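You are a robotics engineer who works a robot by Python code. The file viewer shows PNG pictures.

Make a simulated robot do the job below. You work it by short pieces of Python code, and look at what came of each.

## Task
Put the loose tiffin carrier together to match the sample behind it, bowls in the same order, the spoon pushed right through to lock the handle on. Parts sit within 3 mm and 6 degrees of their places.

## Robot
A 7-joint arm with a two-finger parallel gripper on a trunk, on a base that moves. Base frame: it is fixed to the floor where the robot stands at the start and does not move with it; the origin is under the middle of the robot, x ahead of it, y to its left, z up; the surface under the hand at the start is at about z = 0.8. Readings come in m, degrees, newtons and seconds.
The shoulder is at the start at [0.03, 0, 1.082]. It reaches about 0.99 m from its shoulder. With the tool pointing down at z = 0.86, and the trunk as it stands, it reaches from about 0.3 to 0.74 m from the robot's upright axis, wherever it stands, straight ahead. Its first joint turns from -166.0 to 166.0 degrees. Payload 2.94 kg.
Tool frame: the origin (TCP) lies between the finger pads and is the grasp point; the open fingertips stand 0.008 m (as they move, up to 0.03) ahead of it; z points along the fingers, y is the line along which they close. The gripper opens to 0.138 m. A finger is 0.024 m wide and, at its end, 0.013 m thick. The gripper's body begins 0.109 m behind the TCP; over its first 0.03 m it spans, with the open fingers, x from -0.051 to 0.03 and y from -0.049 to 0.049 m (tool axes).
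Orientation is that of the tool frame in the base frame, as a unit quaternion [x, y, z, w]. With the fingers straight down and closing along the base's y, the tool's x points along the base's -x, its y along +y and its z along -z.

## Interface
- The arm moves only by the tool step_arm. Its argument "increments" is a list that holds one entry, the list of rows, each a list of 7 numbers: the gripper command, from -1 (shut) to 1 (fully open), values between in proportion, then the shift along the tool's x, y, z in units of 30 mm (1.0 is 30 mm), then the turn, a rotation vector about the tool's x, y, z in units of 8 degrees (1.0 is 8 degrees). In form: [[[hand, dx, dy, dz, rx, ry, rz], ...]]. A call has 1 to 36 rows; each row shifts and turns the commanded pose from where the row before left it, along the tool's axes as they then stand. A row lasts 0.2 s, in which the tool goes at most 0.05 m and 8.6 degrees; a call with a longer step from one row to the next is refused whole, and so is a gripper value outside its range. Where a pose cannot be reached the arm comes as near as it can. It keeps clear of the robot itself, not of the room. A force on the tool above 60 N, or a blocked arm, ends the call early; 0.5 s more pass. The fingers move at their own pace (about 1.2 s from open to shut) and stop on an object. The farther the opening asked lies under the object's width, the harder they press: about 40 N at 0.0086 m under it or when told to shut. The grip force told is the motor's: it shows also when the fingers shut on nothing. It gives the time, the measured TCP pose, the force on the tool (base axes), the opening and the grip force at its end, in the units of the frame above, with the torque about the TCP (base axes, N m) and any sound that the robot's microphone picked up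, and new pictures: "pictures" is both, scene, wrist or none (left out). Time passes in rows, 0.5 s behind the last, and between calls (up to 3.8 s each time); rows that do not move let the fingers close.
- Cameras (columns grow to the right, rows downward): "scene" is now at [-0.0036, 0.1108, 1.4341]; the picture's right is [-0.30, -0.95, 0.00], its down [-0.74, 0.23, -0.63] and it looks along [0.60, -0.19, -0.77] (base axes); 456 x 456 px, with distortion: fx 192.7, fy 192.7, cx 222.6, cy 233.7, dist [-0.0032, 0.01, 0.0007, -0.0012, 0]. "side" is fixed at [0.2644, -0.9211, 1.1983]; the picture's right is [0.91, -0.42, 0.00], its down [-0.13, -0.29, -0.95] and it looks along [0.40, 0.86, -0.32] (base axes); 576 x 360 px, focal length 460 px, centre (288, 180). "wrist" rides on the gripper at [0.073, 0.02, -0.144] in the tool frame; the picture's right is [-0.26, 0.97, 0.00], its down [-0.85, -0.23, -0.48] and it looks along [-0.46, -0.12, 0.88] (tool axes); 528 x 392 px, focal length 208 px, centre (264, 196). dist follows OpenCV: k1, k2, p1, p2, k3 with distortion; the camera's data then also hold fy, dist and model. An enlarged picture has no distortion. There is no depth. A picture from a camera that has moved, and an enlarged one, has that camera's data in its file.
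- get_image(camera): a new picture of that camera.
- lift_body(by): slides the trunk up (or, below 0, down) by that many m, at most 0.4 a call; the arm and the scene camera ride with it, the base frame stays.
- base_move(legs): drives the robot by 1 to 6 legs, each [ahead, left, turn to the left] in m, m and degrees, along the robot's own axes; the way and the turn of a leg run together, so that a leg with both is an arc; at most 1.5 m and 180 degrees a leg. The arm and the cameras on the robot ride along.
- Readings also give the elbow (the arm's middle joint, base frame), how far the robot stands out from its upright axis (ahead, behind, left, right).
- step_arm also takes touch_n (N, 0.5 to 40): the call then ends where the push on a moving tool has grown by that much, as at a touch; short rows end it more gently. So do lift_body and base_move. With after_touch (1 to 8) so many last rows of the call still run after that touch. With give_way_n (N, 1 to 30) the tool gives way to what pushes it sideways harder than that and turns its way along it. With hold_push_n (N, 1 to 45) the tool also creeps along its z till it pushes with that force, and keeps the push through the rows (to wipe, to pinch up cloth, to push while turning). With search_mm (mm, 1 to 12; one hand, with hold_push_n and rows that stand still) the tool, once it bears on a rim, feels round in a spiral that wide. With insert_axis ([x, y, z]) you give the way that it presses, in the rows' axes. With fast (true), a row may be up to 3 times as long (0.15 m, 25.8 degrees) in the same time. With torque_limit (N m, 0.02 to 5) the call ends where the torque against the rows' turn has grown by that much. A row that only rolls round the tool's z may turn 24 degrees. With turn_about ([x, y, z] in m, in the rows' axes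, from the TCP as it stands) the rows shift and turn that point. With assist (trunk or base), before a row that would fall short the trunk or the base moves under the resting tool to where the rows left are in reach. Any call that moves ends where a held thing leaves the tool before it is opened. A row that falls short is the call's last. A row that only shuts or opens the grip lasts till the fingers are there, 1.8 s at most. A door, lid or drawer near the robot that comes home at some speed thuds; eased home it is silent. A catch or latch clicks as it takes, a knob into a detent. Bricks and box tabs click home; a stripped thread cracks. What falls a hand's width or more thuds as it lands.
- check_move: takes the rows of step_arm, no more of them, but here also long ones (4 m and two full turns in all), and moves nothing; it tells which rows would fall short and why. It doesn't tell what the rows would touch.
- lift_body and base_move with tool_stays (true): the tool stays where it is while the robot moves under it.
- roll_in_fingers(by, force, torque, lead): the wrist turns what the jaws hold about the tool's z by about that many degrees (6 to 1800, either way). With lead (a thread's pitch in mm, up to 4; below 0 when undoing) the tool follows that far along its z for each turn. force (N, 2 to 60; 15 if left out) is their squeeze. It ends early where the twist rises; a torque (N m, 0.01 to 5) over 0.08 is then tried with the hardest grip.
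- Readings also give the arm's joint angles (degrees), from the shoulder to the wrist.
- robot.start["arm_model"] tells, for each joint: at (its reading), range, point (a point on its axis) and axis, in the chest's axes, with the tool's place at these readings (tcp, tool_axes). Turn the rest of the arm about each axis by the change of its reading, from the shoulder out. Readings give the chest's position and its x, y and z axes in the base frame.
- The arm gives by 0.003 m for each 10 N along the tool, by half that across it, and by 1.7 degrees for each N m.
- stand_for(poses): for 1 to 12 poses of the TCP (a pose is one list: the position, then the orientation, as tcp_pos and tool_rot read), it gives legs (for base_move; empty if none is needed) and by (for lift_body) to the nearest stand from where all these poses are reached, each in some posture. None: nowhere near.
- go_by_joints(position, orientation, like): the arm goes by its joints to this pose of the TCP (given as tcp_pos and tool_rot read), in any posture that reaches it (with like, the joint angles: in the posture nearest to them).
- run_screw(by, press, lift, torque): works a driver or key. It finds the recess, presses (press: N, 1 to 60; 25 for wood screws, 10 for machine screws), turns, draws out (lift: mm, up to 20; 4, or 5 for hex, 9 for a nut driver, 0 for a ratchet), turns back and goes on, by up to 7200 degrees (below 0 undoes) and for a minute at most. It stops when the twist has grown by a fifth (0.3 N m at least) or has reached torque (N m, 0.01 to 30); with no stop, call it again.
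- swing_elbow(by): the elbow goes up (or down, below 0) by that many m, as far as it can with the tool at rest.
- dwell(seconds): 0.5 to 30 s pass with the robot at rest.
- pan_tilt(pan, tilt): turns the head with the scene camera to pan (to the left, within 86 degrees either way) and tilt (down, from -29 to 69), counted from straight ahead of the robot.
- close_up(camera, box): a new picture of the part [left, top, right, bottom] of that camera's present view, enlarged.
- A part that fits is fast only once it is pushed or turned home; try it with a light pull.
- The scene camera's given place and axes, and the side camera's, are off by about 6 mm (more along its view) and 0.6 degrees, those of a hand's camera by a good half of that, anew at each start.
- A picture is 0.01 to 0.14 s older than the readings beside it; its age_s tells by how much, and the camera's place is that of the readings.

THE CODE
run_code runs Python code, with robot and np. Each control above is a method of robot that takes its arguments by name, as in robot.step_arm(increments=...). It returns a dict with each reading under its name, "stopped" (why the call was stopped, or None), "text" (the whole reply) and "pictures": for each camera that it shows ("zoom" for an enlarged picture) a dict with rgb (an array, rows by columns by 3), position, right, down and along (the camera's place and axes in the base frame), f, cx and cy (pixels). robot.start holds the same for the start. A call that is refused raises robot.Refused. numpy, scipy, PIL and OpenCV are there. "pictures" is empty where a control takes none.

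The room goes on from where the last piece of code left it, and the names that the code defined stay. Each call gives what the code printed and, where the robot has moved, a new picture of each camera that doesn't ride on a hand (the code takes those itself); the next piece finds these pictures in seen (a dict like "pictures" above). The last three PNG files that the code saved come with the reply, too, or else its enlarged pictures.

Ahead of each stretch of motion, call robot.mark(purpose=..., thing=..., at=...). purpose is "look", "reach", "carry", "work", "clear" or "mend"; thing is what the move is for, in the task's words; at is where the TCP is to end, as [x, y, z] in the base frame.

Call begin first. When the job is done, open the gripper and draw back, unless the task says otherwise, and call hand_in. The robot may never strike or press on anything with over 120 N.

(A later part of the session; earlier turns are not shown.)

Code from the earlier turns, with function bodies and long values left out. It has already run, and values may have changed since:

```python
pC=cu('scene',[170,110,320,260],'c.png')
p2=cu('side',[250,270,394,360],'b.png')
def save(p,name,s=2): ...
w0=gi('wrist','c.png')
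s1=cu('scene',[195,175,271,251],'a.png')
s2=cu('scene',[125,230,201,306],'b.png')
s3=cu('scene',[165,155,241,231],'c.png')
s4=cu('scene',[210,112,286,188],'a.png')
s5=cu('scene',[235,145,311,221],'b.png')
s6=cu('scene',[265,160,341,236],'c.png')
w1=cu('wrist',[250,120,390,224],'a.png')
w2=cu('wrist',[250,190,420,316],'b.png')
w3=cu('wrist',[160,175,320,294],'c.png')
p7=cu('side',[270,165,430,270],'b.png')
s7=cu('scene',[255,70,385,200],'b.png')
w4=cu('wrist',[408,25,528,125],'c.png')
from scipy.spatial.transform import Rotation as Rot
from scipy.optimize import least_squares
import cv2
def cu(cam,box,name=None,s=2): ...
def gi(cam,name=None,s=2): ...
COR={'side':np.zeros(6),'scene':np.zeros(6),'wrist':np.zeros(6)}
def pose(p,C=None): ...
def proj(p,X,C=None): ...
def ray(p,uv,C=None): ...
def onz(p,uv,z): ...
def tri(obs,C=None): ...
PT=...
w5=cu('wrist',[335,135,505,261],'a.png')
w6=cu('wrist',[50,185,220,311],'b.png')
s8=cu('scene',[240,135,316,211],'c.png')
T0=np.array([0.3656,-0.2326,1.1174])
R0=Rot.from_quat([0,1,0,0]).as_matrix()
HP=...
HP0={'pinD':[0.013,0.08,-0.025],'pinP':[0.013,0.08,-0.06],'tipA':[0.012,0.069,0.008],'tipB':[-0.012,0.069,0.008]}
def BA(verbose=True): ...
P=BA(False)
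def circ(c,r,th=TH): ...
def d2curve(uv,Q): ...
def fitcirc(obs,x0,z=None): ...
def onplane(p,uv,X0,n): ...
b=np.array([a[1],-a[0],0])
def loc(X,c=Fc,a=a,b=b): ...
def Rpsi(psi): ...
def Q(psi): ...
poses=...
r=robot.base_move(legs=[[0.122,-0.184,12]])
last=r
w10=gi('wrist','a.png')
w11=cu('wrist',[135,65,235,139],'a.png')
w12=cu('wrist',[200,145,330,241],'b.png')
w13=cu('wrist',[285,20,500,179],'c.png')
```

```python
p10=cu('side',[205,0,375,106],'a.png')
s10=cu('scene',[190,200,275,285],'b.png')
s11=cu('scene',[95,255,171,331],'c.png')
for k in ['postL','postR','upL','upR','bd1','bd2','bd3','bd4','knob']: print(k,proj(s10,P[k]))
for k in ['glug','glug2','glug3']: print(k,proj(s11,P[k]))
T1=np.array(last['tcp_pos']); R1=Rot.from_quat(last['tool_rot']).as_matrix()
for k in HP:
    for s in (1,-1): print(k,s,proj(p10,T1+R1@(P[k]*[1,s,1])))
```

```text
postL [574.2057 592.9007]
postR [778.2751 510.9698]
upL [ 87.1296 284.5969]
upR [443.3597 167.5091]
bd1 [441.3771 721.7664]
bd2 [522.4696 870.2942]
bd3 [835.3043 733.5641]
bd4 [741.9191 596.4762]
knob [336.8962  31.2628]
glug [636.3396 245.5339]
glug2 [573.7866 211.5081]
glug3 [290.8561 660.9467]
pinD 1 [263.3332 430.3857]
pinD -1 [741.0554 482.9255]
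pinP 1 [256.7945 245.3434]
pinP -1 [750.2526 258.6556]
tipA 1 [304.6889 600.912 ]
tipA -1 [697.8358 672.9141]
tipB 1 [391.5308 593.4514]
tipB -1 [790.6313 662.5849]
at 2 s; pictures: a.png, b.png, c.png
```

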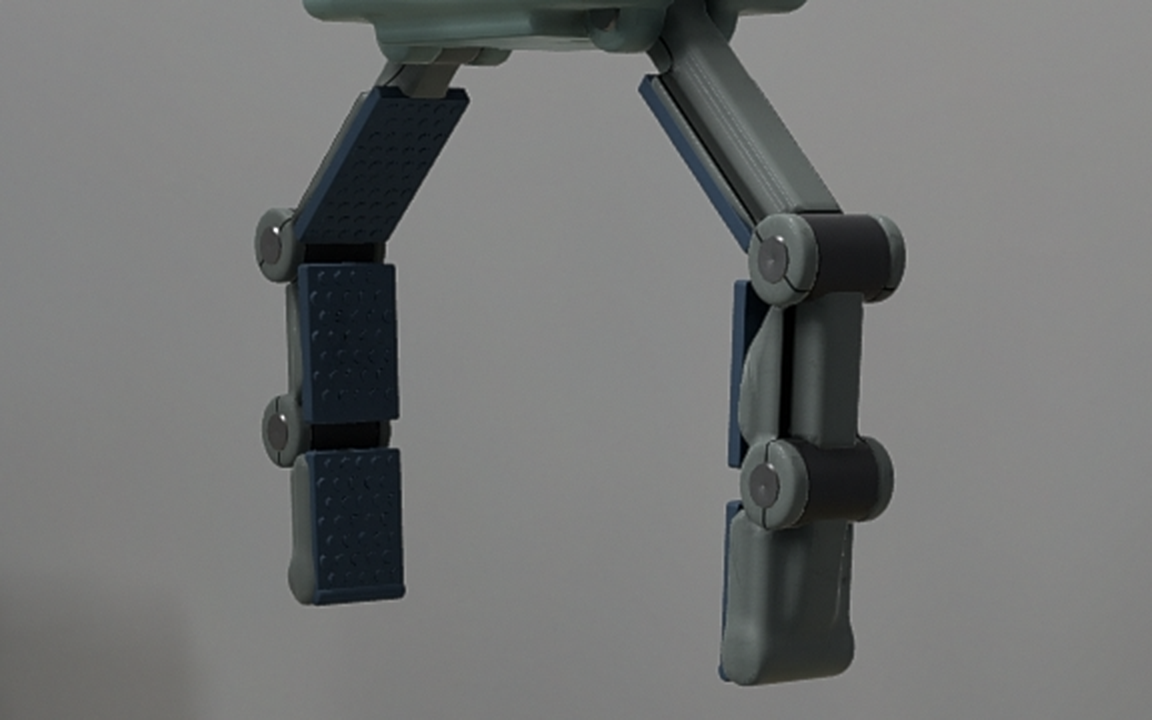

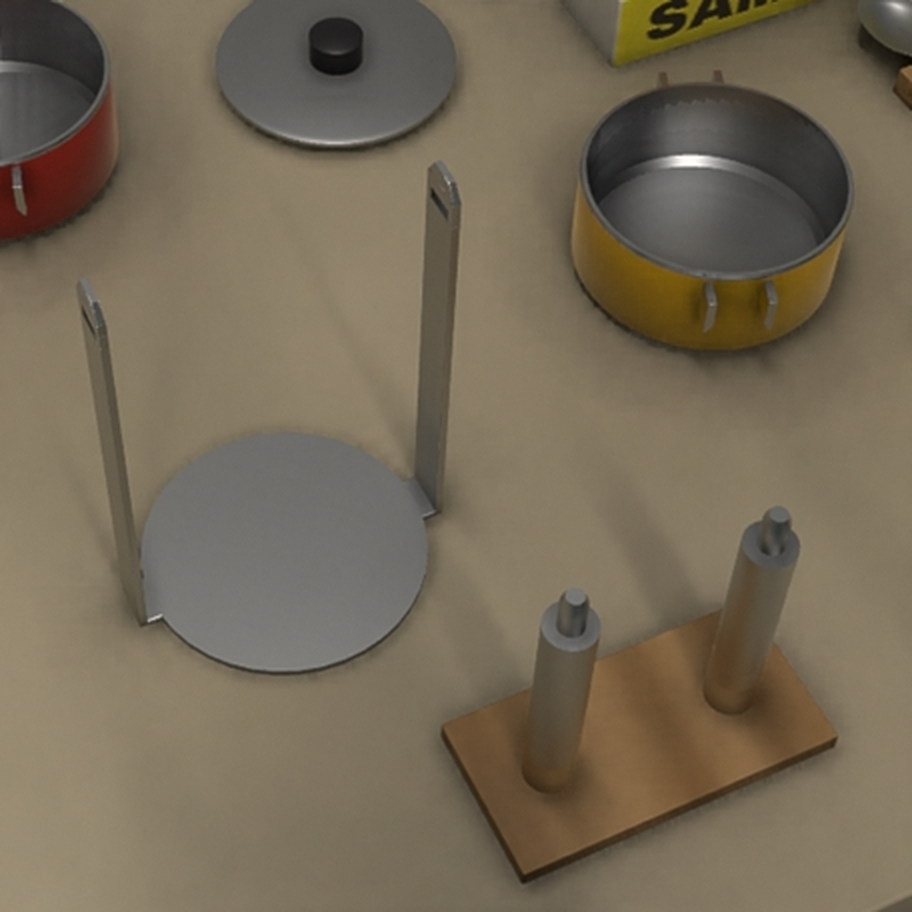

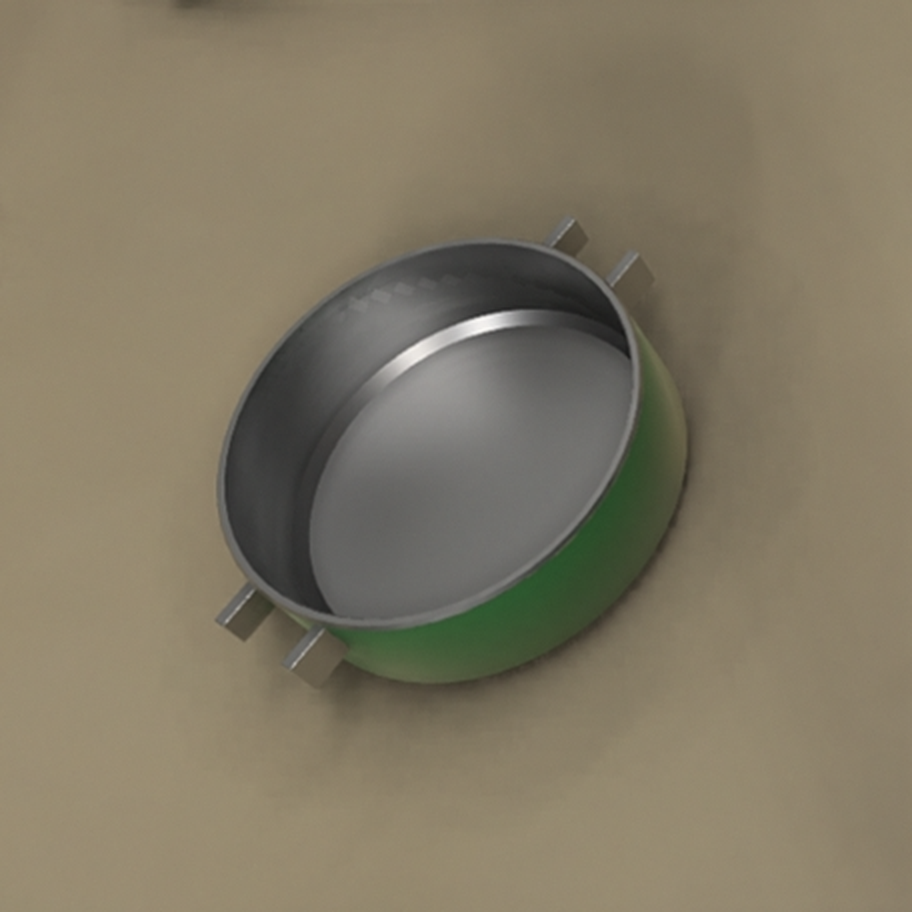

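```python
for p in (s1,s2,s3,s4,s5,s6,s7,s8,pC,w0,w1,w2,w3,w4,w5,w6): p['st']=0
for p in (w10,w11,w12,w13,s10,s11): p['st']=1
add={'postL':[(w13,(447,157)),(s10,(575,596))],'postR':[(w13,(199,264)),(s10,(778,513))],'upL':[(w13,(1005,475)),(s10,(87,289))],'upR':[(w13,(545,634)),(s10,(442,168))],
'bd1':[(w13,(391,254)),(s10,(442,728))],'bd2':[(w13,(365,71)),(s10,(523,875))],'bd3':[(w13,(43,218)),(s10,(837,736))],'bd4':[(w13,(89,381))],
'knob':[(s10,(336,35))],'sptip':[(w12,(135,163))],'boxFL':[(w12,(796,645))],
'glug':[(s11,(635,253))],'glug2':[(s11,(570,219))],'glug3':[(s11,(286,665))]}
for k in add: PT[k]+=add[k]
PT['yl1']=[(s1,(723,283)),(w3,(821,338)),(w12,(814,91)),(s10,(713,303)),(p7,(221,484))]
PT['yl2']=[(s1,(778,273)),(w3,(759,347)),(w12,(724,91)),(s10,(774,302)),(p7,(255,520))]
PT['yl3']=[(s1,(664,85)),(w3,(816,584)),(w12,(698,513)),(s10,(718,72)),(p7,(680,442))]
PT['hs1']=[(p2,(122,353)),(w3,(247,109)),(s6,(470,638)),(w11,(750,208))]
PT['hs2']=[(p2,(157,371)),(w3,(237,120)),(s6,(479,628)),(w11,(712,229))]
PT['hs3']=[(p2,(250,312)),(w3,(283,166)),(s6,(425,593)),(w11,(786,365))]
PT['hs4']=[(p2,(708,684)),(w11,(175,527))]
PT['hs5']=[(p2,(800,608)),(w11,(256,647))]
HP['pinD']+=[(p10,(276,431),1,T1,R1),(p10,(763,486),-1,T1,R1)]
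HP['pinP']+=[(p10,(270,245),1,T1,R1),(p10,(772,260),-1,T1,R1)]
HP['tipA']+=[(p10,(317,604),1,T1,R1),(p10,(720,679),-1,T1,R1)]
HP['tipB']+=[(p10,(405,597),1,T1,R1)]
COR['b0']=np.zeros(3); COR['w0']=np.zeros(6); COR['w1']=np.zeros(6); COR['h0']=np.zeros(6); COR['h1']=np.zeros(6)
def Rz(t): c,s=np.cos(t),np.sin(t); return np.array([[c,-s,0],[s,c,0],[0,0,1.]])
def rv(v): return cv2.Rodrigues(np.array(v,float))[0]
def pose(p,C=None):
    C=C or COR
    c=C[p['cam']]
    if '_R' not in p:
        R=np.array([p['right'],p['down'],p['along']]).T
        u,_,vt=np.linalg.svd(R); p['_R']=u@vt
    R=p['_R']; o=np.array(p['position'])+R@c[:3]; R=R@rv(c[3:])
    st=p.get('st')
    if p['cam']=='wrist' and 'w%s'%st in C:
        e=C['w%s'%st]; o=o+e[:3]; R=rv(e[3:])@R
    if st==0:
        B=Rz(C['b0'][2]); o=B@o+[C['b0'][0],C['b0'][1],0]; R=B@R
    return o,R
PRI={'side':np.r_[.005,.004,.007,[np.radians(.45)]*3],'scene':np.r_[.004,.004,.007,[np.radians(.45)]*3],'wrist':.55*np.r_[.004,.004,.007,[np.radians(.45)]*3],'b0':np.r_[.003,.003,.005]}
def handpt(X,s,T,R,C):
    key=[k for k,t in HT.items() if t is T][0]; e=C['h%s'%key]
    W=T+e[:3]+rv(e[3:])@R@(X*[1,s,1])
    if key==0: W=Rz(C['b0'][2])@W+[C['b0'][0],C['b0'][1],0]
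    return W
HT={0:T0,1:T1}
def BA(verbose=True,sp=.0006,sr=.1):
    names=list(PT); hn=list(HP); ck=list(COR); n=[len(COR[k]) for k in ck]; N=sum(n)
    x0=np.concatenate([COR[k] for k in ck]+[tri(PT[k]) for k in names]+[HP0[k] for k in hn])
    def un(x):
        C=dict(zip(ck,np.split(x[:N],np.cumsum(n)[:-1])))
        P=dict(zip(names+hn,x[N:].reshape(-1,3))); return C,P
    def res(x):
        C,P=un(x); r=[]
        for c in ck: r+=list(C[c]/PRI.get(c,np.r_[[sp]*3,[np.radians(sr)]*3]))
        for k in names:
            for p,uv in PT[k]: r+=list((proj(p,P[k],C)-uv)/1.5)
        for k in hn:
            for p,uv,s,T,R in HP[k]: r+=list((proj(p,handpt(P[k],s,T,R,C),C)-uv)/(2 if 'pin' in k else 4))
        for a,b in (('bd1','bd2'),('bd1','bd3'),('bd1','bd4'),('boxFL','boxFR'),('boxFL','boxBL'),('upL','upR'),('postL','postR'),('glug','glug3'),('glug','yl1'),('glug2','yl2'),('glug2','yl3'),('hs1','hs4'),('hs2','hs5'),('hs3','hs1')):
            r.append((P[a][2]-P[b][2])/0.0003)
        r.append((P['tipA'][0]+P['tipB'][0])/0.0005); r+=list((P['tipA'][1:]-P['tipB'][1:])/0.0003)
        r.append((P['tipA'][1]-0.0695)/0.0007); r.append((P['tipA'][2]-0.0075)/0.001)
        return np.array(r)
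    s=least_squares(res,x0,x_scale=0.001,loss='soft_l1',max_nfev=25); C,P=un(s.x); print('cost',s.cost,len(s.fun))
    for c in C: COR[c]=C[c].copy(); print(c,C[c][:3]*1000,np.degrees(C[c][3:]))
    if verbose:
        for k in names: print(k,P[k],[np.round(proj(p,P[k])-uv,1).tolist() for p,uv in PT[k]])
        for k in hn: print(k,P[k],[np.round(proj(p,handpt(P[k],s,T,R,COR))-uv,1).tolist() for p,uv,s,T,R in HP[k]])
    return P
P=BA()
```

```text
cost 47.4251593501876 302
side [-2.8538  0.8322  0.6868] [ 0.4202  0.3641 -0.1146]
scene [-3.6735  0.1691  8.5944] [-0.1471  0.3348  0.4189]
wrist [ 1.1691 -1.8222  3.4276] [-0.1796  0.1288 -0.123 ]
b0 [-1.1249  0.3559 -0.2789] []
w0 [-0.6377  0.3656  0.2031] [ 0.0737 -0.0115  0.0094]
w1 [ 0.632  -0.1348 -0.3421] [-0.0637 -0.0265  0.0155]
h0 [-0.3121  0.2687  0.105 ] [-0.024  -0.0072 -0.0137]
h1 [ 0.5009 -0.4167  0.0537] [0.0581 0.0186 0.0576]
postL [ 0.4388 -0.156   0.913 ] [[0.6, 0.6], [0.5, 1.3], [0.4, -0.1], [-0.4, -0.6], [-0.5, 0.8]]
postR [ 0.4616 -0.2225  0.913 ] [[0.4, 0.5], [0.7, 0.7], [0.4, -0.4], [0.3, 0.1], [0.8, 1.7]]
upL [ 0.5216 -0.0204  0.9718] [[1.0, 2.8], [-0.6, -1.3], [-0.8, 1.8], [-0.8, -0.1]]
upR [ 0.5589 -0.1306  0.9718] [[1.1, 1.6], [0.9, -0.4], [0.8, -0.3], [1.0, 1.0], [1.0, 2.9]]
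knob [ 0.7933 -0.1195  0.8197] [[-0.2, 0.7], [-0.0, -0.1], [0.3, -0.6]]
sptip [ 0.626  -0.4242  0.8148] [[1.3, 1.2], [-2.8, -3.1], [0.5, -0.5], [2.1, 0.6]]
boxFL [ 0.7813 -0.241   0.8382] [[0.1, 2.3], [-0.1, -0.5], [0.7, -1.1], [-0.1, -0.0]]
boxFR [ 0.836  -0.401   0.8381] [[0.2, -0.1], [-0.0, -0.1]]
boxBL [ 0.9129 -0.1965  0.8382] [[-0.8, -0.6], [-0.8, -0.9]]
bd1 [ 0.4591 -0.1229  0.8059] [[-0.8, -2.7], [0.0, -2.0], [-0.2, 1.3], [-1.1, -0.7], [-0.7, -1.8]]
bd2 [ 0.4028 -0.1421  0.806 ] [[0.3, 0.2], [0.2, -0.7], [0.5, 0.0], [-0.4, -0.0], [-0.3, -0.2]]
bd3 [ 0.4416 -0.2552  0.8059] [[0.0, 1.7], [-1.5, 0.4], [-0.3, -3.1], [-0.8, 0.1], [-0.8, 1.0]]
bd4 [ 0.4983 -0.2355  0.8058] [[-0.6, -0.8], [0.4, 0.2], [-0.6, 1.3]]
glug [0.4357 0.1594 0.8433] [[0.4, -1.2], [0.0, 0.8], [-3.6, 1.1], [-1.0, -0.9]]
glug2 [0.4482 0.1786 0.8432] [[-0.8, -1.9], [0.2, -0.2], [-1.3, 1.4], [0.4, -1.1]]
glug3 [0.3305 0.2285 0.8433] [[0.1, 1.2], [2.4, -1.4], [0.5, 1.7]]
tile7 [ 0.6875 -0.509   0.8667] [[0.1, 0.3], [0.1, -0.1]]
yl1 [ 0.6047 -0.2426  0.8434] [[0.0, 0.7], [-1.2, -0.2], [0.7, 0.2], [-0.0, 0.7], [0.8, -0.4]]
yl2 [ 0.6034 -0.2655  0.8432] [[0.9, 1.0], [0.6, 0.5], [0.3, -1.1], [-0.1, 0.1], [1.8, -0.5]]
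yl3 [ 0.7292 -0.2716  0.8432] [[-0.5, -1.9], [-0.2, -0.3], [0.1, 0.0], [0.3, -1.0], [-0.9, 1.3]]
hs1 [ 0.467  -0.4173  0.8264] [[0.3, 0.1], [3.5, 0.2], [-2.5, -1.9], [-1.1, -1.5]]
hs2 [ 0.4701 -0.4244  0.8263] [[-1.5, -0.2], [-1.2, 1.3], [0.0, -1.7], [0.2, 0.3]]
hs3 [ 0.492  -0.4153  0.8263] [[0.1, -0.3], [0.8, 0.8], [-0.0, -0.3], [-0.4, -0.6]]
hs4 [ 0.5138 -0.5324  0.8265] [[-0.0, 0.5], [0.3, 0.1]]
hs5 [ 0.5356 -0.5236  0.8266] [[-0.3, 0.9], [0.4, 0.5]]
pinD [ 0.0137  0.083  -0.0301] [[0.5, -0.2], [-0.1, 0.2], [0.3, -1.6], [0.2, 2.7], [0.6, 0.8], [-1.4, -0.6]]
pinP [ 0.0136  0.084  -0.0702] [[-0.6, -0.8], [-0.6, 0.6], [-0.6, -1.4], [0.4, -0.2], [0.6, 0.1], [0.4, 0.9], [-0.6, -0.1]]
tipA [0.012  0.0697 0.007 ] [[-0.4, -1.0], [-0.2, -1.5], [4.8, -0.1], [-3.2, 0.3], [1.4, -0.2], [-2.1, -1.9]]
tipB [-0.012   0.0697  0.007 ] [[1.5, -0.5], [0.7, -1.7], [-2.4, -1.1], [0.4, -0.5]]
at 2 s; pictures: none, as the robot has not moved
```

```python
CMD={'T':np.array([0.5445,-0.3164,1.1170]),'R':Rpsi(192.35),'w':0.138}
LOG=[]
def gcmd(w): return float(np.clip(w/0.069-1,-1,1))
def bez(pts,t):
    pts=np.array(pts,float)
    while len(pts)>1: pts=pts[:-1]*(1-t)+pts[1:]*t
    return pts[0]
def plan(T,R=None,w=None,via=(),v=0.035,va=7.0,nmin=2,rot=(0,1),wr=(0,1),start=None,ease=True):
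    S=start or CMD
    R=S['R'] if R is None else R; w=S['w'] if w is None else w
    pts=[S['T']]+list(via)+[np.array(T,float)]
    ts=np.linspace(0,1,300); C=np.array([bez(pts,t) for t in ts]); L=np.r_[0,np.cumsum(np.linalg.norm(np.diff(C,axis=0),axis=1))]
    dr=Rot.from_matrix(S['R'].T@R).as_rotvec()
    for n in range(nmin,80):
        if ease and n>2:
            k=np.arange(n)+.5; sp=np.minimum(1,np.minimum(k,n-k)/min(3,n/2)); 
        else: sp=np.ones(n)
        s=np.cumsum(sp)/sp.sum()
        sr=np.clip((s-rot[0])/(rot[1]-rot[0]),0,1)
        if np.diff(np.r_[0,s]).max()*L[-1]<=v and np.degrees(np.linalg.norm(dr))*np.diff(np.r_[0,sr]).max()<=va: break
    sw=np.clip((s-wr[0])/(wr[1]-wr[0]),0,1)
    out=[]
    for si,ri,wi in zip(s,sr,sw):
        X=np.array([np.interp(si*L[-1],L,C[:,j]) for j in range(3)]) if L[-1]>1e-9 else S['T'].copy()
        out.append({'T':X,'R':S['R']@rv(dr*ri),'w':S['w'] if wi<=0 else w})
    return out
def rows(W):
    c=CMD; o=[]
    for p in W:
        d=c['R'].T@(p['T']-c['T'])/0.03; t=np.degrees(Rot.from_matrix(c['R'].T@p['R']).as_rotvec())/8
        o.append([gcmd(p['w'])]+[float(x) for x in d]+[float(x) for x in t]); c=p
    return [o]
def psi_of(R): return np.degrees(np.arctan2(R[1,0],R[0,0]))%360
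def show(r):
    R=Rot.from_quat(r['tool_rot']).as_matrix()
    print('t',r['t'],'tcp',r['tcp_pos'],'cmd',CMD['T'],'psi %.2f (%.2f)'%(psi_of(R),psi_of(CMD['R'])),'z',R[:,2],'F',r['contact_force'],'M',r['moment'],'w',r['gripper_width'],r['gripper_force'],'stop:',r['stopped'])
    print('   J',r['joint angles'],[l for l in r['text'].split('\n') if not any(l.startswith(k) for k in ('t:','tcp_pos','tool_rot','contact_force','moment','gripper_','joint angles','elbow','trunk','robot x','stands','chest','head'))])
def run(W,**kw):
    global last
    r=robot.step_arm(increments=rows(W),**kw); last=r
    if r['stopped']:
        CMD.update(T=np.array(r['tcp_pos']),R=W[-1]['R'] if np.allclose(W[-1]['R'],CMD['R']) else Rot.from_quat(r['tool_rot']).as_matrix(),w=W[0]['w'])
    else: CMD.update(W[-1])
    LOG.append((dict(CMD),r)); show(r); return r
def chk(W): print(len(W),'rows;',robot.check_move(increments=rows(W))['text'])
def hold(n=1,w=None,start=None):
    S=dict(start or CMD)
    if w is not None: S['w']=w
    return [dict(S) for _ in range(n)]
Gc=(P['glug2']+P['glug3'])/2
W=plan([Gc[0],Gc[1],0.905],Rpsi(146.7),via=[[Gc[0]+.02,Gc[1]-.08,1.15],[Gc[0],Gc[1],1.05]],rot=(0,.9))
chk(W); print(np.array([p['T'] for p in W]))
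```

```text
22 rows; every row is in reach
[[ 0.5428 -0.3109  1.1174]
 [ 0.5377 -0.2943  1.1186]
 [ 0.5292 -0.2666  1.1203]
 [ 0.519  -0.2333  1.1218]
 [ 0.5089 -0.2     1.1229]
 [ 0.4987 -0.1667  1.1233]
 [ 0.4886 -0.1334  1.123 ]
 [ 0.4785 -0.1001  1.1219]
 [ 0.4684 -0.0668  1.1198]
 [ 0.4584 -0.0336  1.1164]
 [ 0.4485 -0.0006  1.1116]
 [ 0.4388  0.0322  1.105 ]
 [ 0.4292  0.0644  1.096 ]
 [ 0.42    0.0958  1.0839]
 [ 0.4113  0.1255  1.068 ]
 [ 0.4036  0.1522  1.0472]
 [ 0.3973  0.1743  1.0211]
 [ 0.393   0.19    0.9904]
 [ 0.3905  0.1992  0.957 ]
 [ 0.3896  0.2028  0.9282]
 [ 0.3894  0.2035  0.9108]
 [ 0.3894  0.2035  0.905 ]]
at 2 s; pictures: scene, side
```

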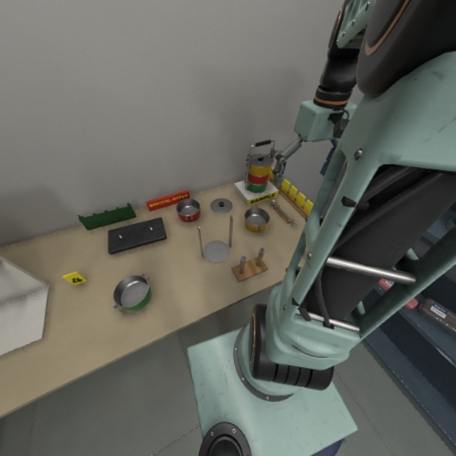

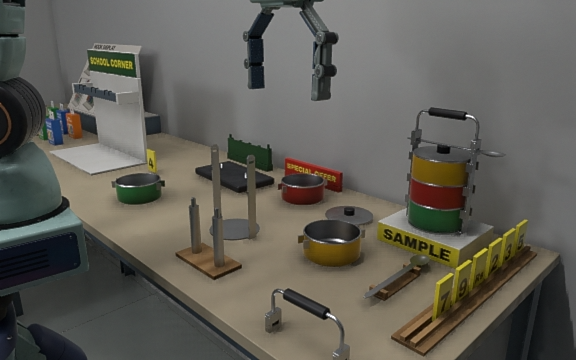

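```python
robot.mark(purpose='reach',thing='green bowl',at=[float(Gc[0]),float(Gc[1]),0.85])
r=run(W)
w20=gi('wrist','a.png'); w20['st']=2
p20=cu('side',[10,40,270,203],'b.png')
T2=np.array(r['tcp_pos']); R2=Rot.from_quat(r['tool_rot']).as_matrix()
```

```text
t 8.5 tcp [0.3885, 0.2043, 0.9046] cmd [0.3894 0.2035 0.905 ] psi 146.54 (146.70) z [-0.0025 -0.0013 -1.    ] F [0.5, -0.9, -0.1] M [-0.03, 0.02, -0.01] w 0.1379 0.0 stop: None
   J [-55.9, 21.5, -11.2, 115.3, 6.1, 43.8, 86.9] ["joints allow a turn about the tool's z of: [130.0, -320.0]"]
at 8 s; pictures: scene, side, a.png, b.png
```

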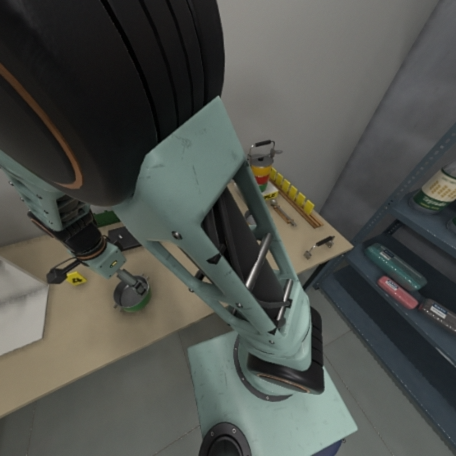

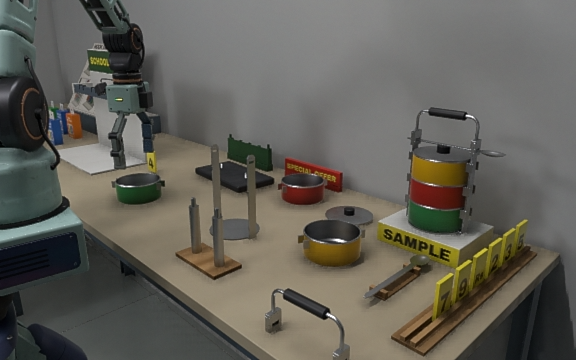

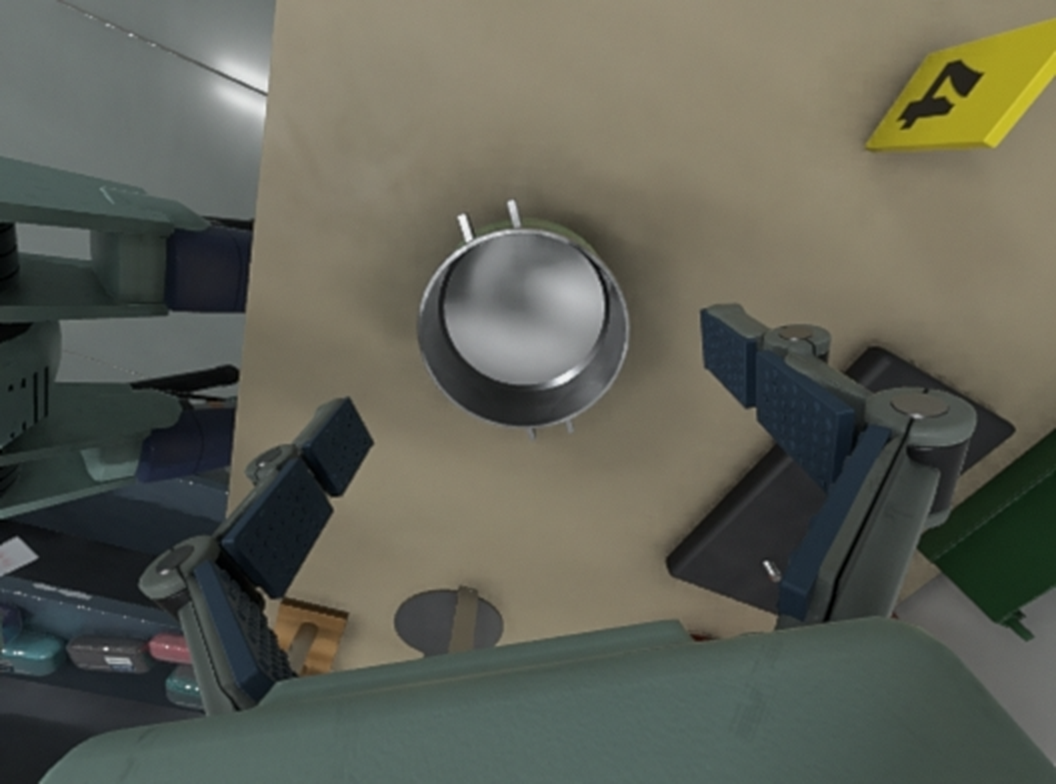

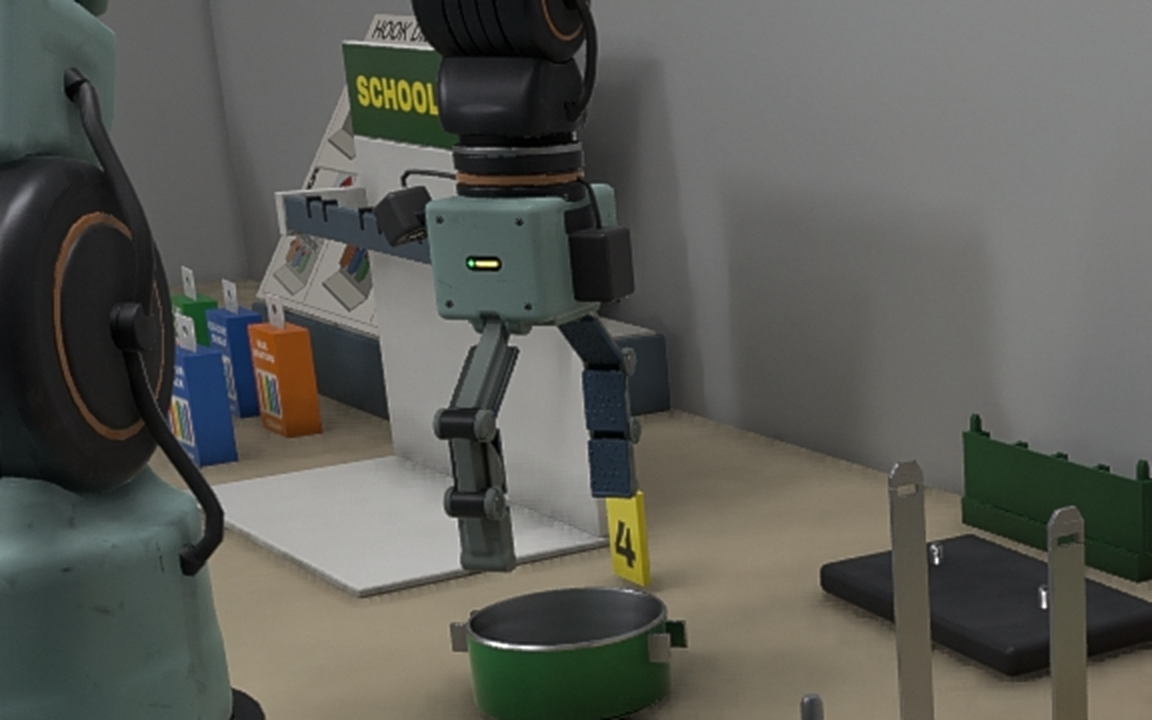

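```python
w21=cu('wrist',[172,90,352,224],'a.png'); w21['st']=2
p21=cu('side',[70,70,180,125],'b.png')
s21=cu('scene',[40,225,150,335],'c.png')
for k in ['glug','glug2','glug3']: print(k,proj(w21,P[k]))
for X in ([.073,.02,-.144],[.073,.02,-.13],[-.051,0,-.125],[-.051,0,-.109],[0,0,-.109]): print(X,proj(p21,T2+R2@X),proj(s21,T2+R2@X))
for rr,w in ((robot.start,w0),(None,w10),(r,w20)):
    T,R=(T1,R1) if rr is None else (np.array(rr['tcp_pos']),Rot.from_quat(rr['tool_rot']).as_matrix())
    pose(w); print(R.T@(w['position']-T),Rot.from_matrix(R.T@w['_R']).as_rotvec(degrees=True))
```

```text
glug [559.504 751.374]
glug2 [671.7523 725.5896]
glug3 [349.5574  89.7549]
[0.073, 0.02, -0.144] [357.5207 329.2477] [194.2718 433.1565]
[0.073, 0.02, -0.13] [364.7804 391.2939] [227.936  457.4115]
[-0.051, 0, -0.125] [847.4954 441.5877] [649.0778 161.5953]
[-0.051, 0, -0.109] [853.7453 513.891 ] [670.2784 191.5982]
[0, 0, -0.109] [636.3236 507.1744] [540.0185 316.4372]
[ 0.0723  0.0192 -0.1425] [-19.9656 -25.9427 102.773 ]
[ 0.0733  0.0196 -0.1449] [-20.0309 -26.0439 102.7022]
[ 0.0714  0.0194 -0.1433] [-19.8872 -25.9339 102.7089]
at 8 s; pictures: a.png, b.png, c.png
```

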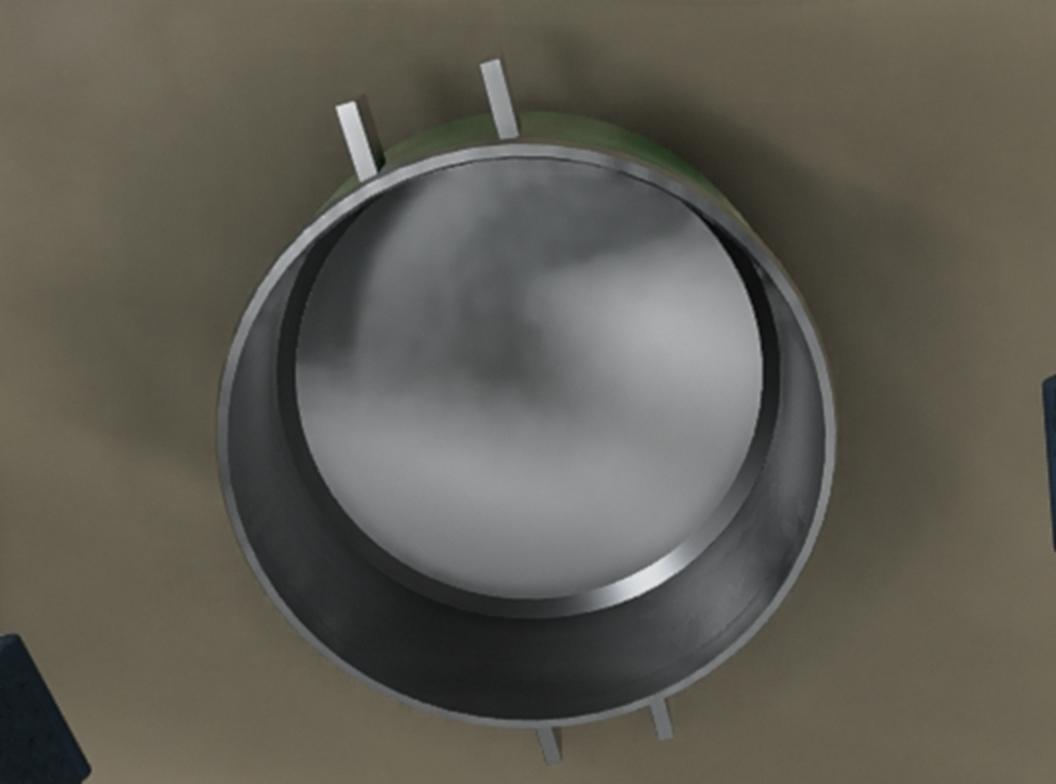

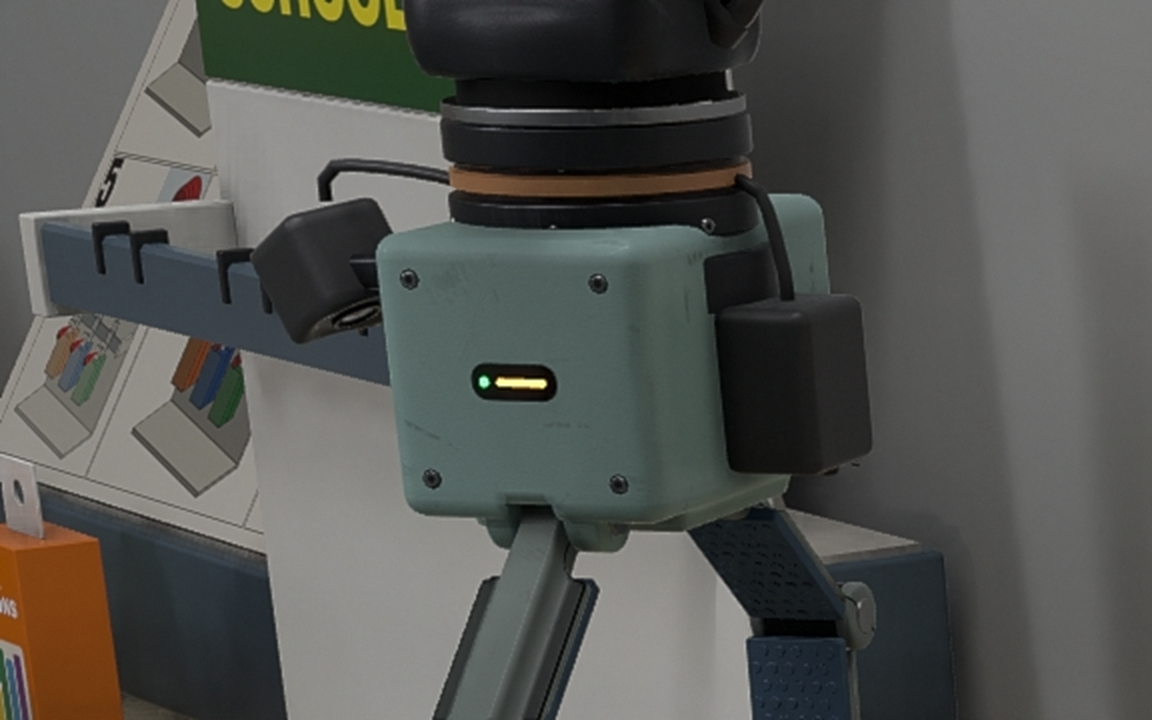

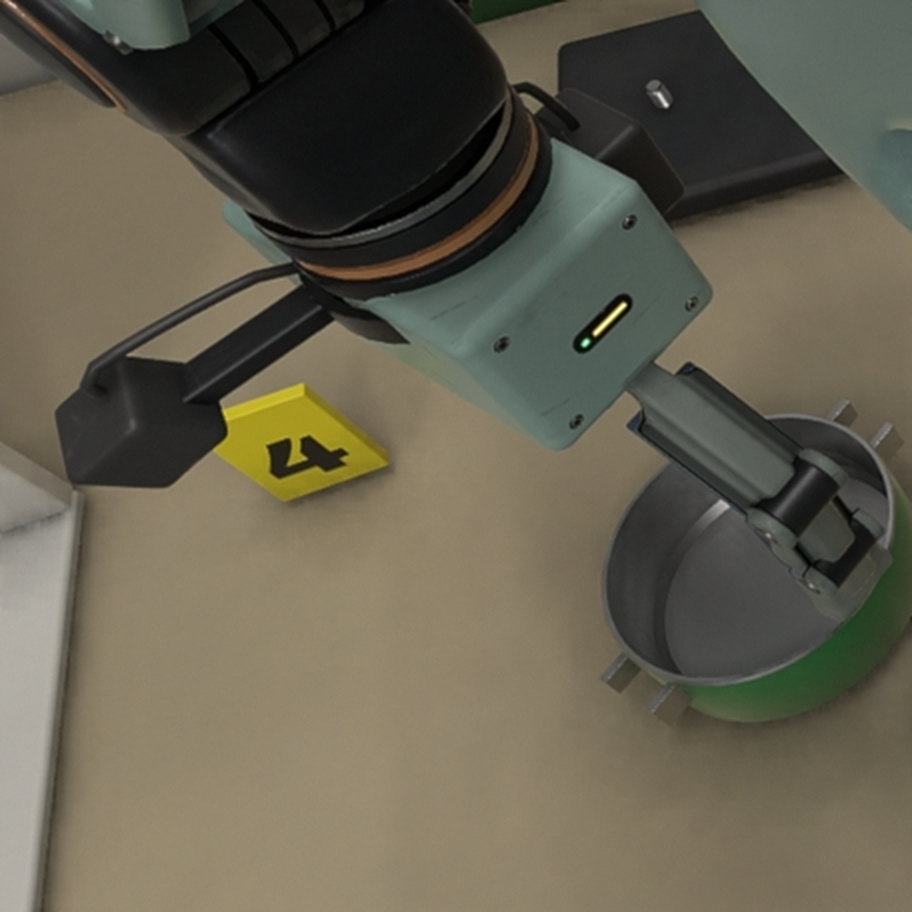

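```python
def camtool():
    o,R=pose(w5); B=Rz(COR['b0'][2]); e=COR['h0']
    Th=B@(T0+e[:3])+[COR['b0'][0],COR['b0'][1],0]; Rh=B@rv(e[3:])@R0
    return Rh.T@(o-Th),Rh.T@R
CT=camtool(); print(CT[0],Rot.from_matrix(CT[1]).as_rotvec(degrees=True))
COR['fix']=np.zeros(6); PRI['fix']=np.ones(6)*1e-6
def att(p,S=None):
    S=S or CMD
    q={k:p[k] for k in ('rgb','f','cx','cy')}; q['cam']='fix'; q['position']=S['T']+S['R']@CT[0]; q['_R']=S['R']@CT[1]; return q
def lugs(x,L=0.0626,s=0.0114):
    u=np.array([np.cos(x[3]),np.sin(x[3]),0]); v=np.array([u[1],-u[0],0]); c=np.array(x[:3])
    return np.array([c+L*u-s*v,c+L*u+s*v,c-L*u-s*v,c-L*u+s*v])
def fitbowl(q,uvs,x0):
    s=least_squares(lambda x:(proj(q,lugs(x))-np.array(uvs)).ravel(),x0,x_scale=.001); print('bowl',s.x[:3],np.degrees(s.x[3]),np.round(s.fun,1)); return s.x
S2=dict(CMD)
uvs=[(345,104),(489,61),(554,764),(665,738)]
x=fitbowl(att(w21),uvs,[.39,.2,.843,2.56])
x=fitbowl(w21,uvs,[.39,.2,.843,2.56])
print([onz(att(w21),uv,.8433) for uv in uvs], np.mean([onz(att(w21),uv,.8433) for uv in uvs],0))
for k in ['pinD','pinP']:
    for s in (1,-1): print(k,s,proj(p20,CMD['T']+CMD['R']@(P[k]*[-1,s,1])),proj(s21,CMD['T']+CMD['R']@(P[k]*[1,s,1])))
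for k in ['glug','glug2','glug3']: print(k,proj(s21,P[k]))
p22=cu('side',[85,110,200,182],'a.png')
for k in ['pinD','pinP','tipB']:
    for s in (1,-1): print(k,s,proj(p22,CMD['T']+CMD['R']@(np.abs(P[k])*[-1,s,np.sign(P[k][2])])))
```

```text
[ 0.0727  0.0208 -0.1397] [-20.1657 -26.0403 102.5633]
bowl [0.3898 0.2022 0.8466] 146.59750923799345 [-0.8 -0.   0.6  0.3 -0.7 -0.8  0.8  0.5]
bowl [0.3897 0.2017 0.8456] 146.4829412361871 [-0.6 -0.1  0.5  0.3 -0.7 -0.9  0.8  0.6]
[array([0.3312, 0.2266, 0.8433]), array([0.3437, 0.2459, 0.8433]), array([0.4376, 0.1564, 0.8433]), array([0.4499, 0.1758, 0.8433])] [0.3906 0.2012 0.8433]
pinD 1 [638.9776 428.1462] [447.7129 365.1521]
pinD -1 [502.4284 500.8446] [812.2019 581.9657]
pinP 1 [633.5602 359.252 ] [382.6703 303.6418]
pinP -1 [492.6089 422.9903] [769.3549 531.2896]
glug [889.3519 423.4984]
glug2 [845.3865 399.8621]
glug3 [648.9777 710.2238]
pinD 1 [693.4317 269.2826]
pinD -1 [384.2965 433.8652]
pinP 1 [681.1672 113.3123]
pinP -1 [362.0662 257.6102]
tipB 1 [678.2998 422.9589]
tipB -1 [422.6661 577.4026]
at 8 s; pictures: a.png
```

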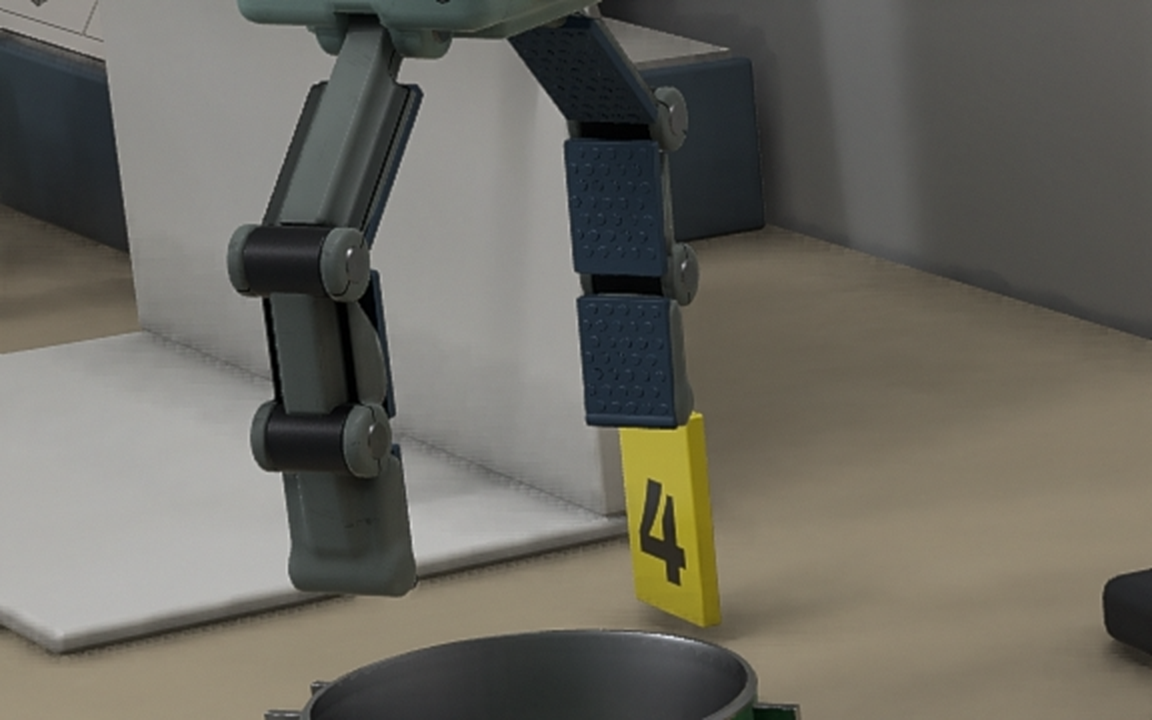

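```python
W=plan([0.3900,0.2020,0.849],Rpsi(146.6),w=0.128,v=0.02)
W+=hold(1,0.099,W[-1])
r=run(W)
w22=cu('wrist',[114,70,414,293],'a.png'); S3=dict(CMD)
p23=cu('side',[80,135,200,210],'b.png')
```

```text
t 10.4 tcp [0.3907, 0.1997, 0.8515] cmd [0.39  0.202 0.849] psi 146.54 (146.60) z [-0.005  -0.0027 -1.    ] F [-0.4, -1.2, 5.5] M [0.0, 0.11, 0.06] w 0.101 4.2 stop: None
   J [-54.3, 27.5, -9.9, 117.2, 7.9, 36.3, 84.8] ["joints allow a turn about the tool's z of: [130.0, -320.0]"]
at 10 s; pictures: scene, side, a.png, b.png
```

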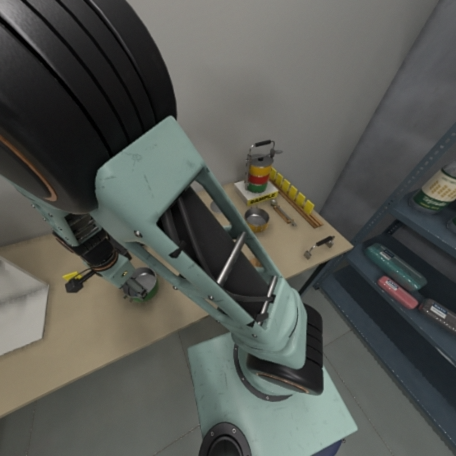

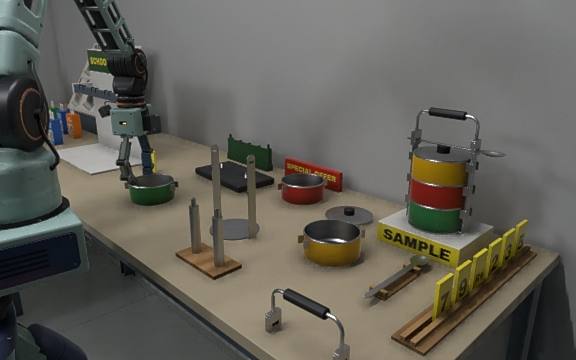

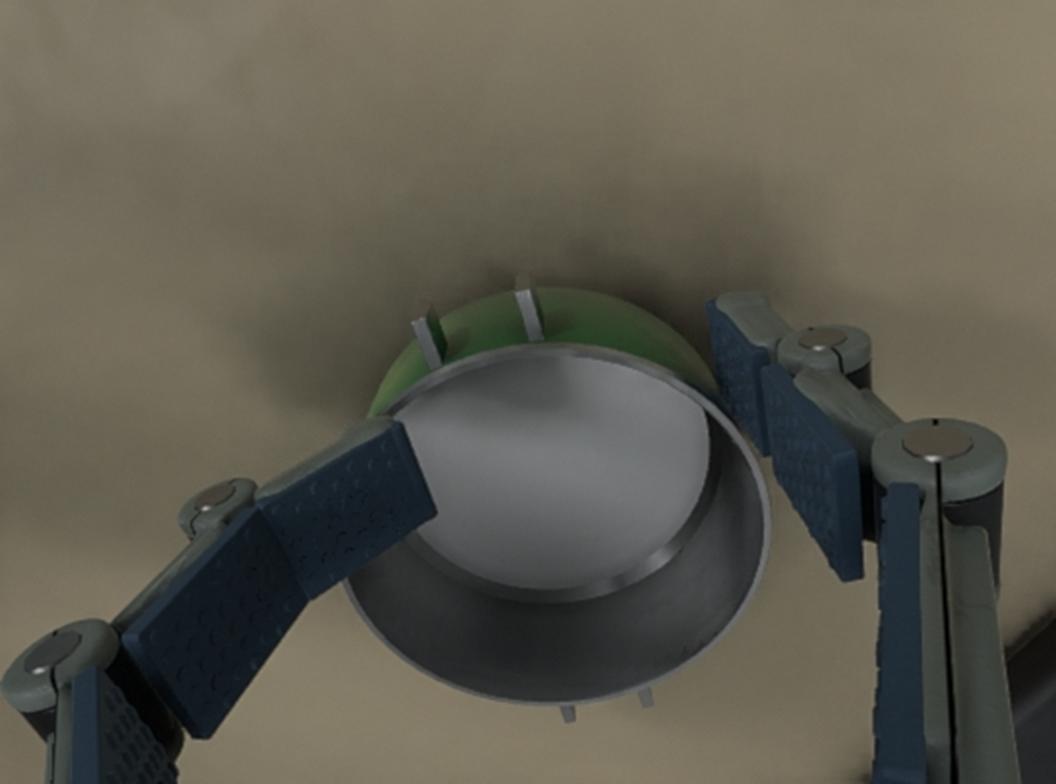

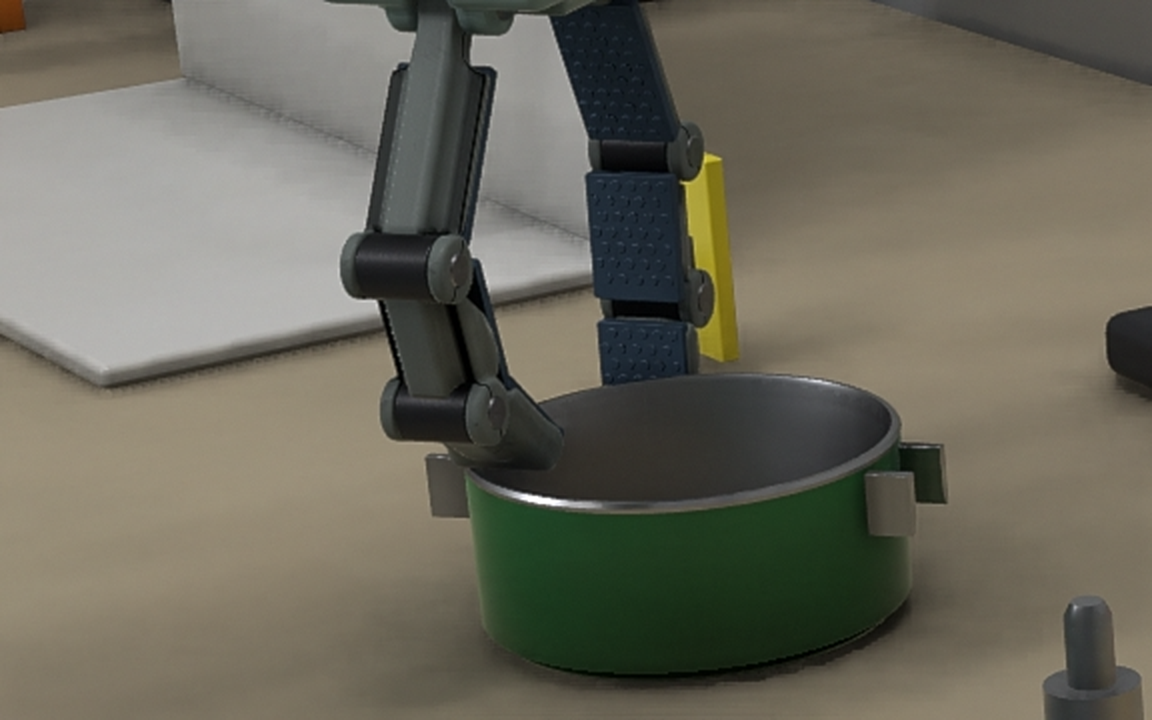

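```python
print(r['text']); print(np.array(rows.__call__([dict(CMD)])))
print([ (p['T'],p['w']) for p in W])
Sm={'T':np.array(r['tcp_pos']),'R':Rot.from_quat(r['tool_rot']).as_matrix()}
x=fitbowl(att(w22,Sm),[(419,320),(523,291),(569,721),(648,706)],[.39,.2,.843,2.56])
print(Sm['R'].T@(x[:3]-Sm['T']))
print(onz(p23,(913,474),.8433),onz(p23,(942,445),.8433),onz(p23,(427,456),.8433))
I={'T':np.zeros(3),'R':np.eye(3)}
qt=att(w22,I)
for n,uv in (('pinD+',(823,338)),('pinP+',(937,442)),('pinD-',(213,497)),('pinP-',(52,651))): print(n,onplane(qt,uv,[.0136,0,0],np.array([1,0,0])))
for n,uv in (('tip+',(707,303)),('tip-',(401,421))): print(n,onplane(qt,uv,[.012,0,0],np.array([1,0,0])))
s22=cu('scene',[100,245,180,325],'a.png')
w23=gi('wrist','b.png')
```

```text
t: 10.4
tcp_pos: [0.3907, 0.1997, 0.8515]
tool_rot: [0.288, 0.958, -0.002, -0.002]
contact_force: [-0.4, -1.2, 5.5]
moment: [0.0, 0.11, 0.06]
gripper_width: 0.101
gripper_force: 4.2
joint angles: [-54.3, 27.5, -9.9, 117.2, 7.9, 36.3, 84.8]
elbow: [0.2501, 0.014, 1.3841]
joints allow a turn about the tool's z of: [130.0, -320.0]
trunk travel left (down, up): [-0.303, 0.151]
robot x, y, heading: [0.1391, -0.1674, 12.4]
stands out: [0.381, 0.283, 0.394, 0.283]
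chest position: [0.1382, -0.1671, 1.0828]
chest axes: [[0.9768, 0.2142, 0.0005], [-0.2142, 0.9768, 0.0004], [-0.0004, -0.0005, 1.0]]
head pan, tilt: [-17.6, 50.7]
[[[0.4348 0.     0.     0.     0.     0.     0.    ]]]
[(array([0.3894, 0.2034, 0.9019]), 0.128), (array([0.3895, 0.2032, 0.8926]), 0.128), (array([0.3897, 0.2028, 0.877 ]), 0.128), (array([0.3899, 0.2023, 0.8614]), 0.128), (array([0.39  , 0.2021, 0.8521]), 0.128), (array([0.39 , 0.202, 0.849]), 0.128), (array([0.39 , 0.202, 0.849]), 0.099)]
bowl [0.4172 0.1805 0.8449] 147.68766661021974 [-0.3  0.3  0.3 -0.3  0.5  0.2 -0.6 -0.2]
[-0.0327 -0.0013  0.0065]
[0.4655 0.1393 0.8433] [0.4772 0.1593 0.8433] [0.3575 0.2045 0.8433]
pinD+ [ 0.0136  0.0608 -0.0142]
pinP+ [ 0.0136  0.0617 -0.0543]
pinD- [ 0.0136 -0.0585 -0.0193]
pinP- [ 0.0136 -0.0692 -0.0578]
tip+ [0.012  0.0473 0.022 ]
tip- [ 0.012  -0.023  -0.0016]
at 10 s; pictures: a.png, b.png
```

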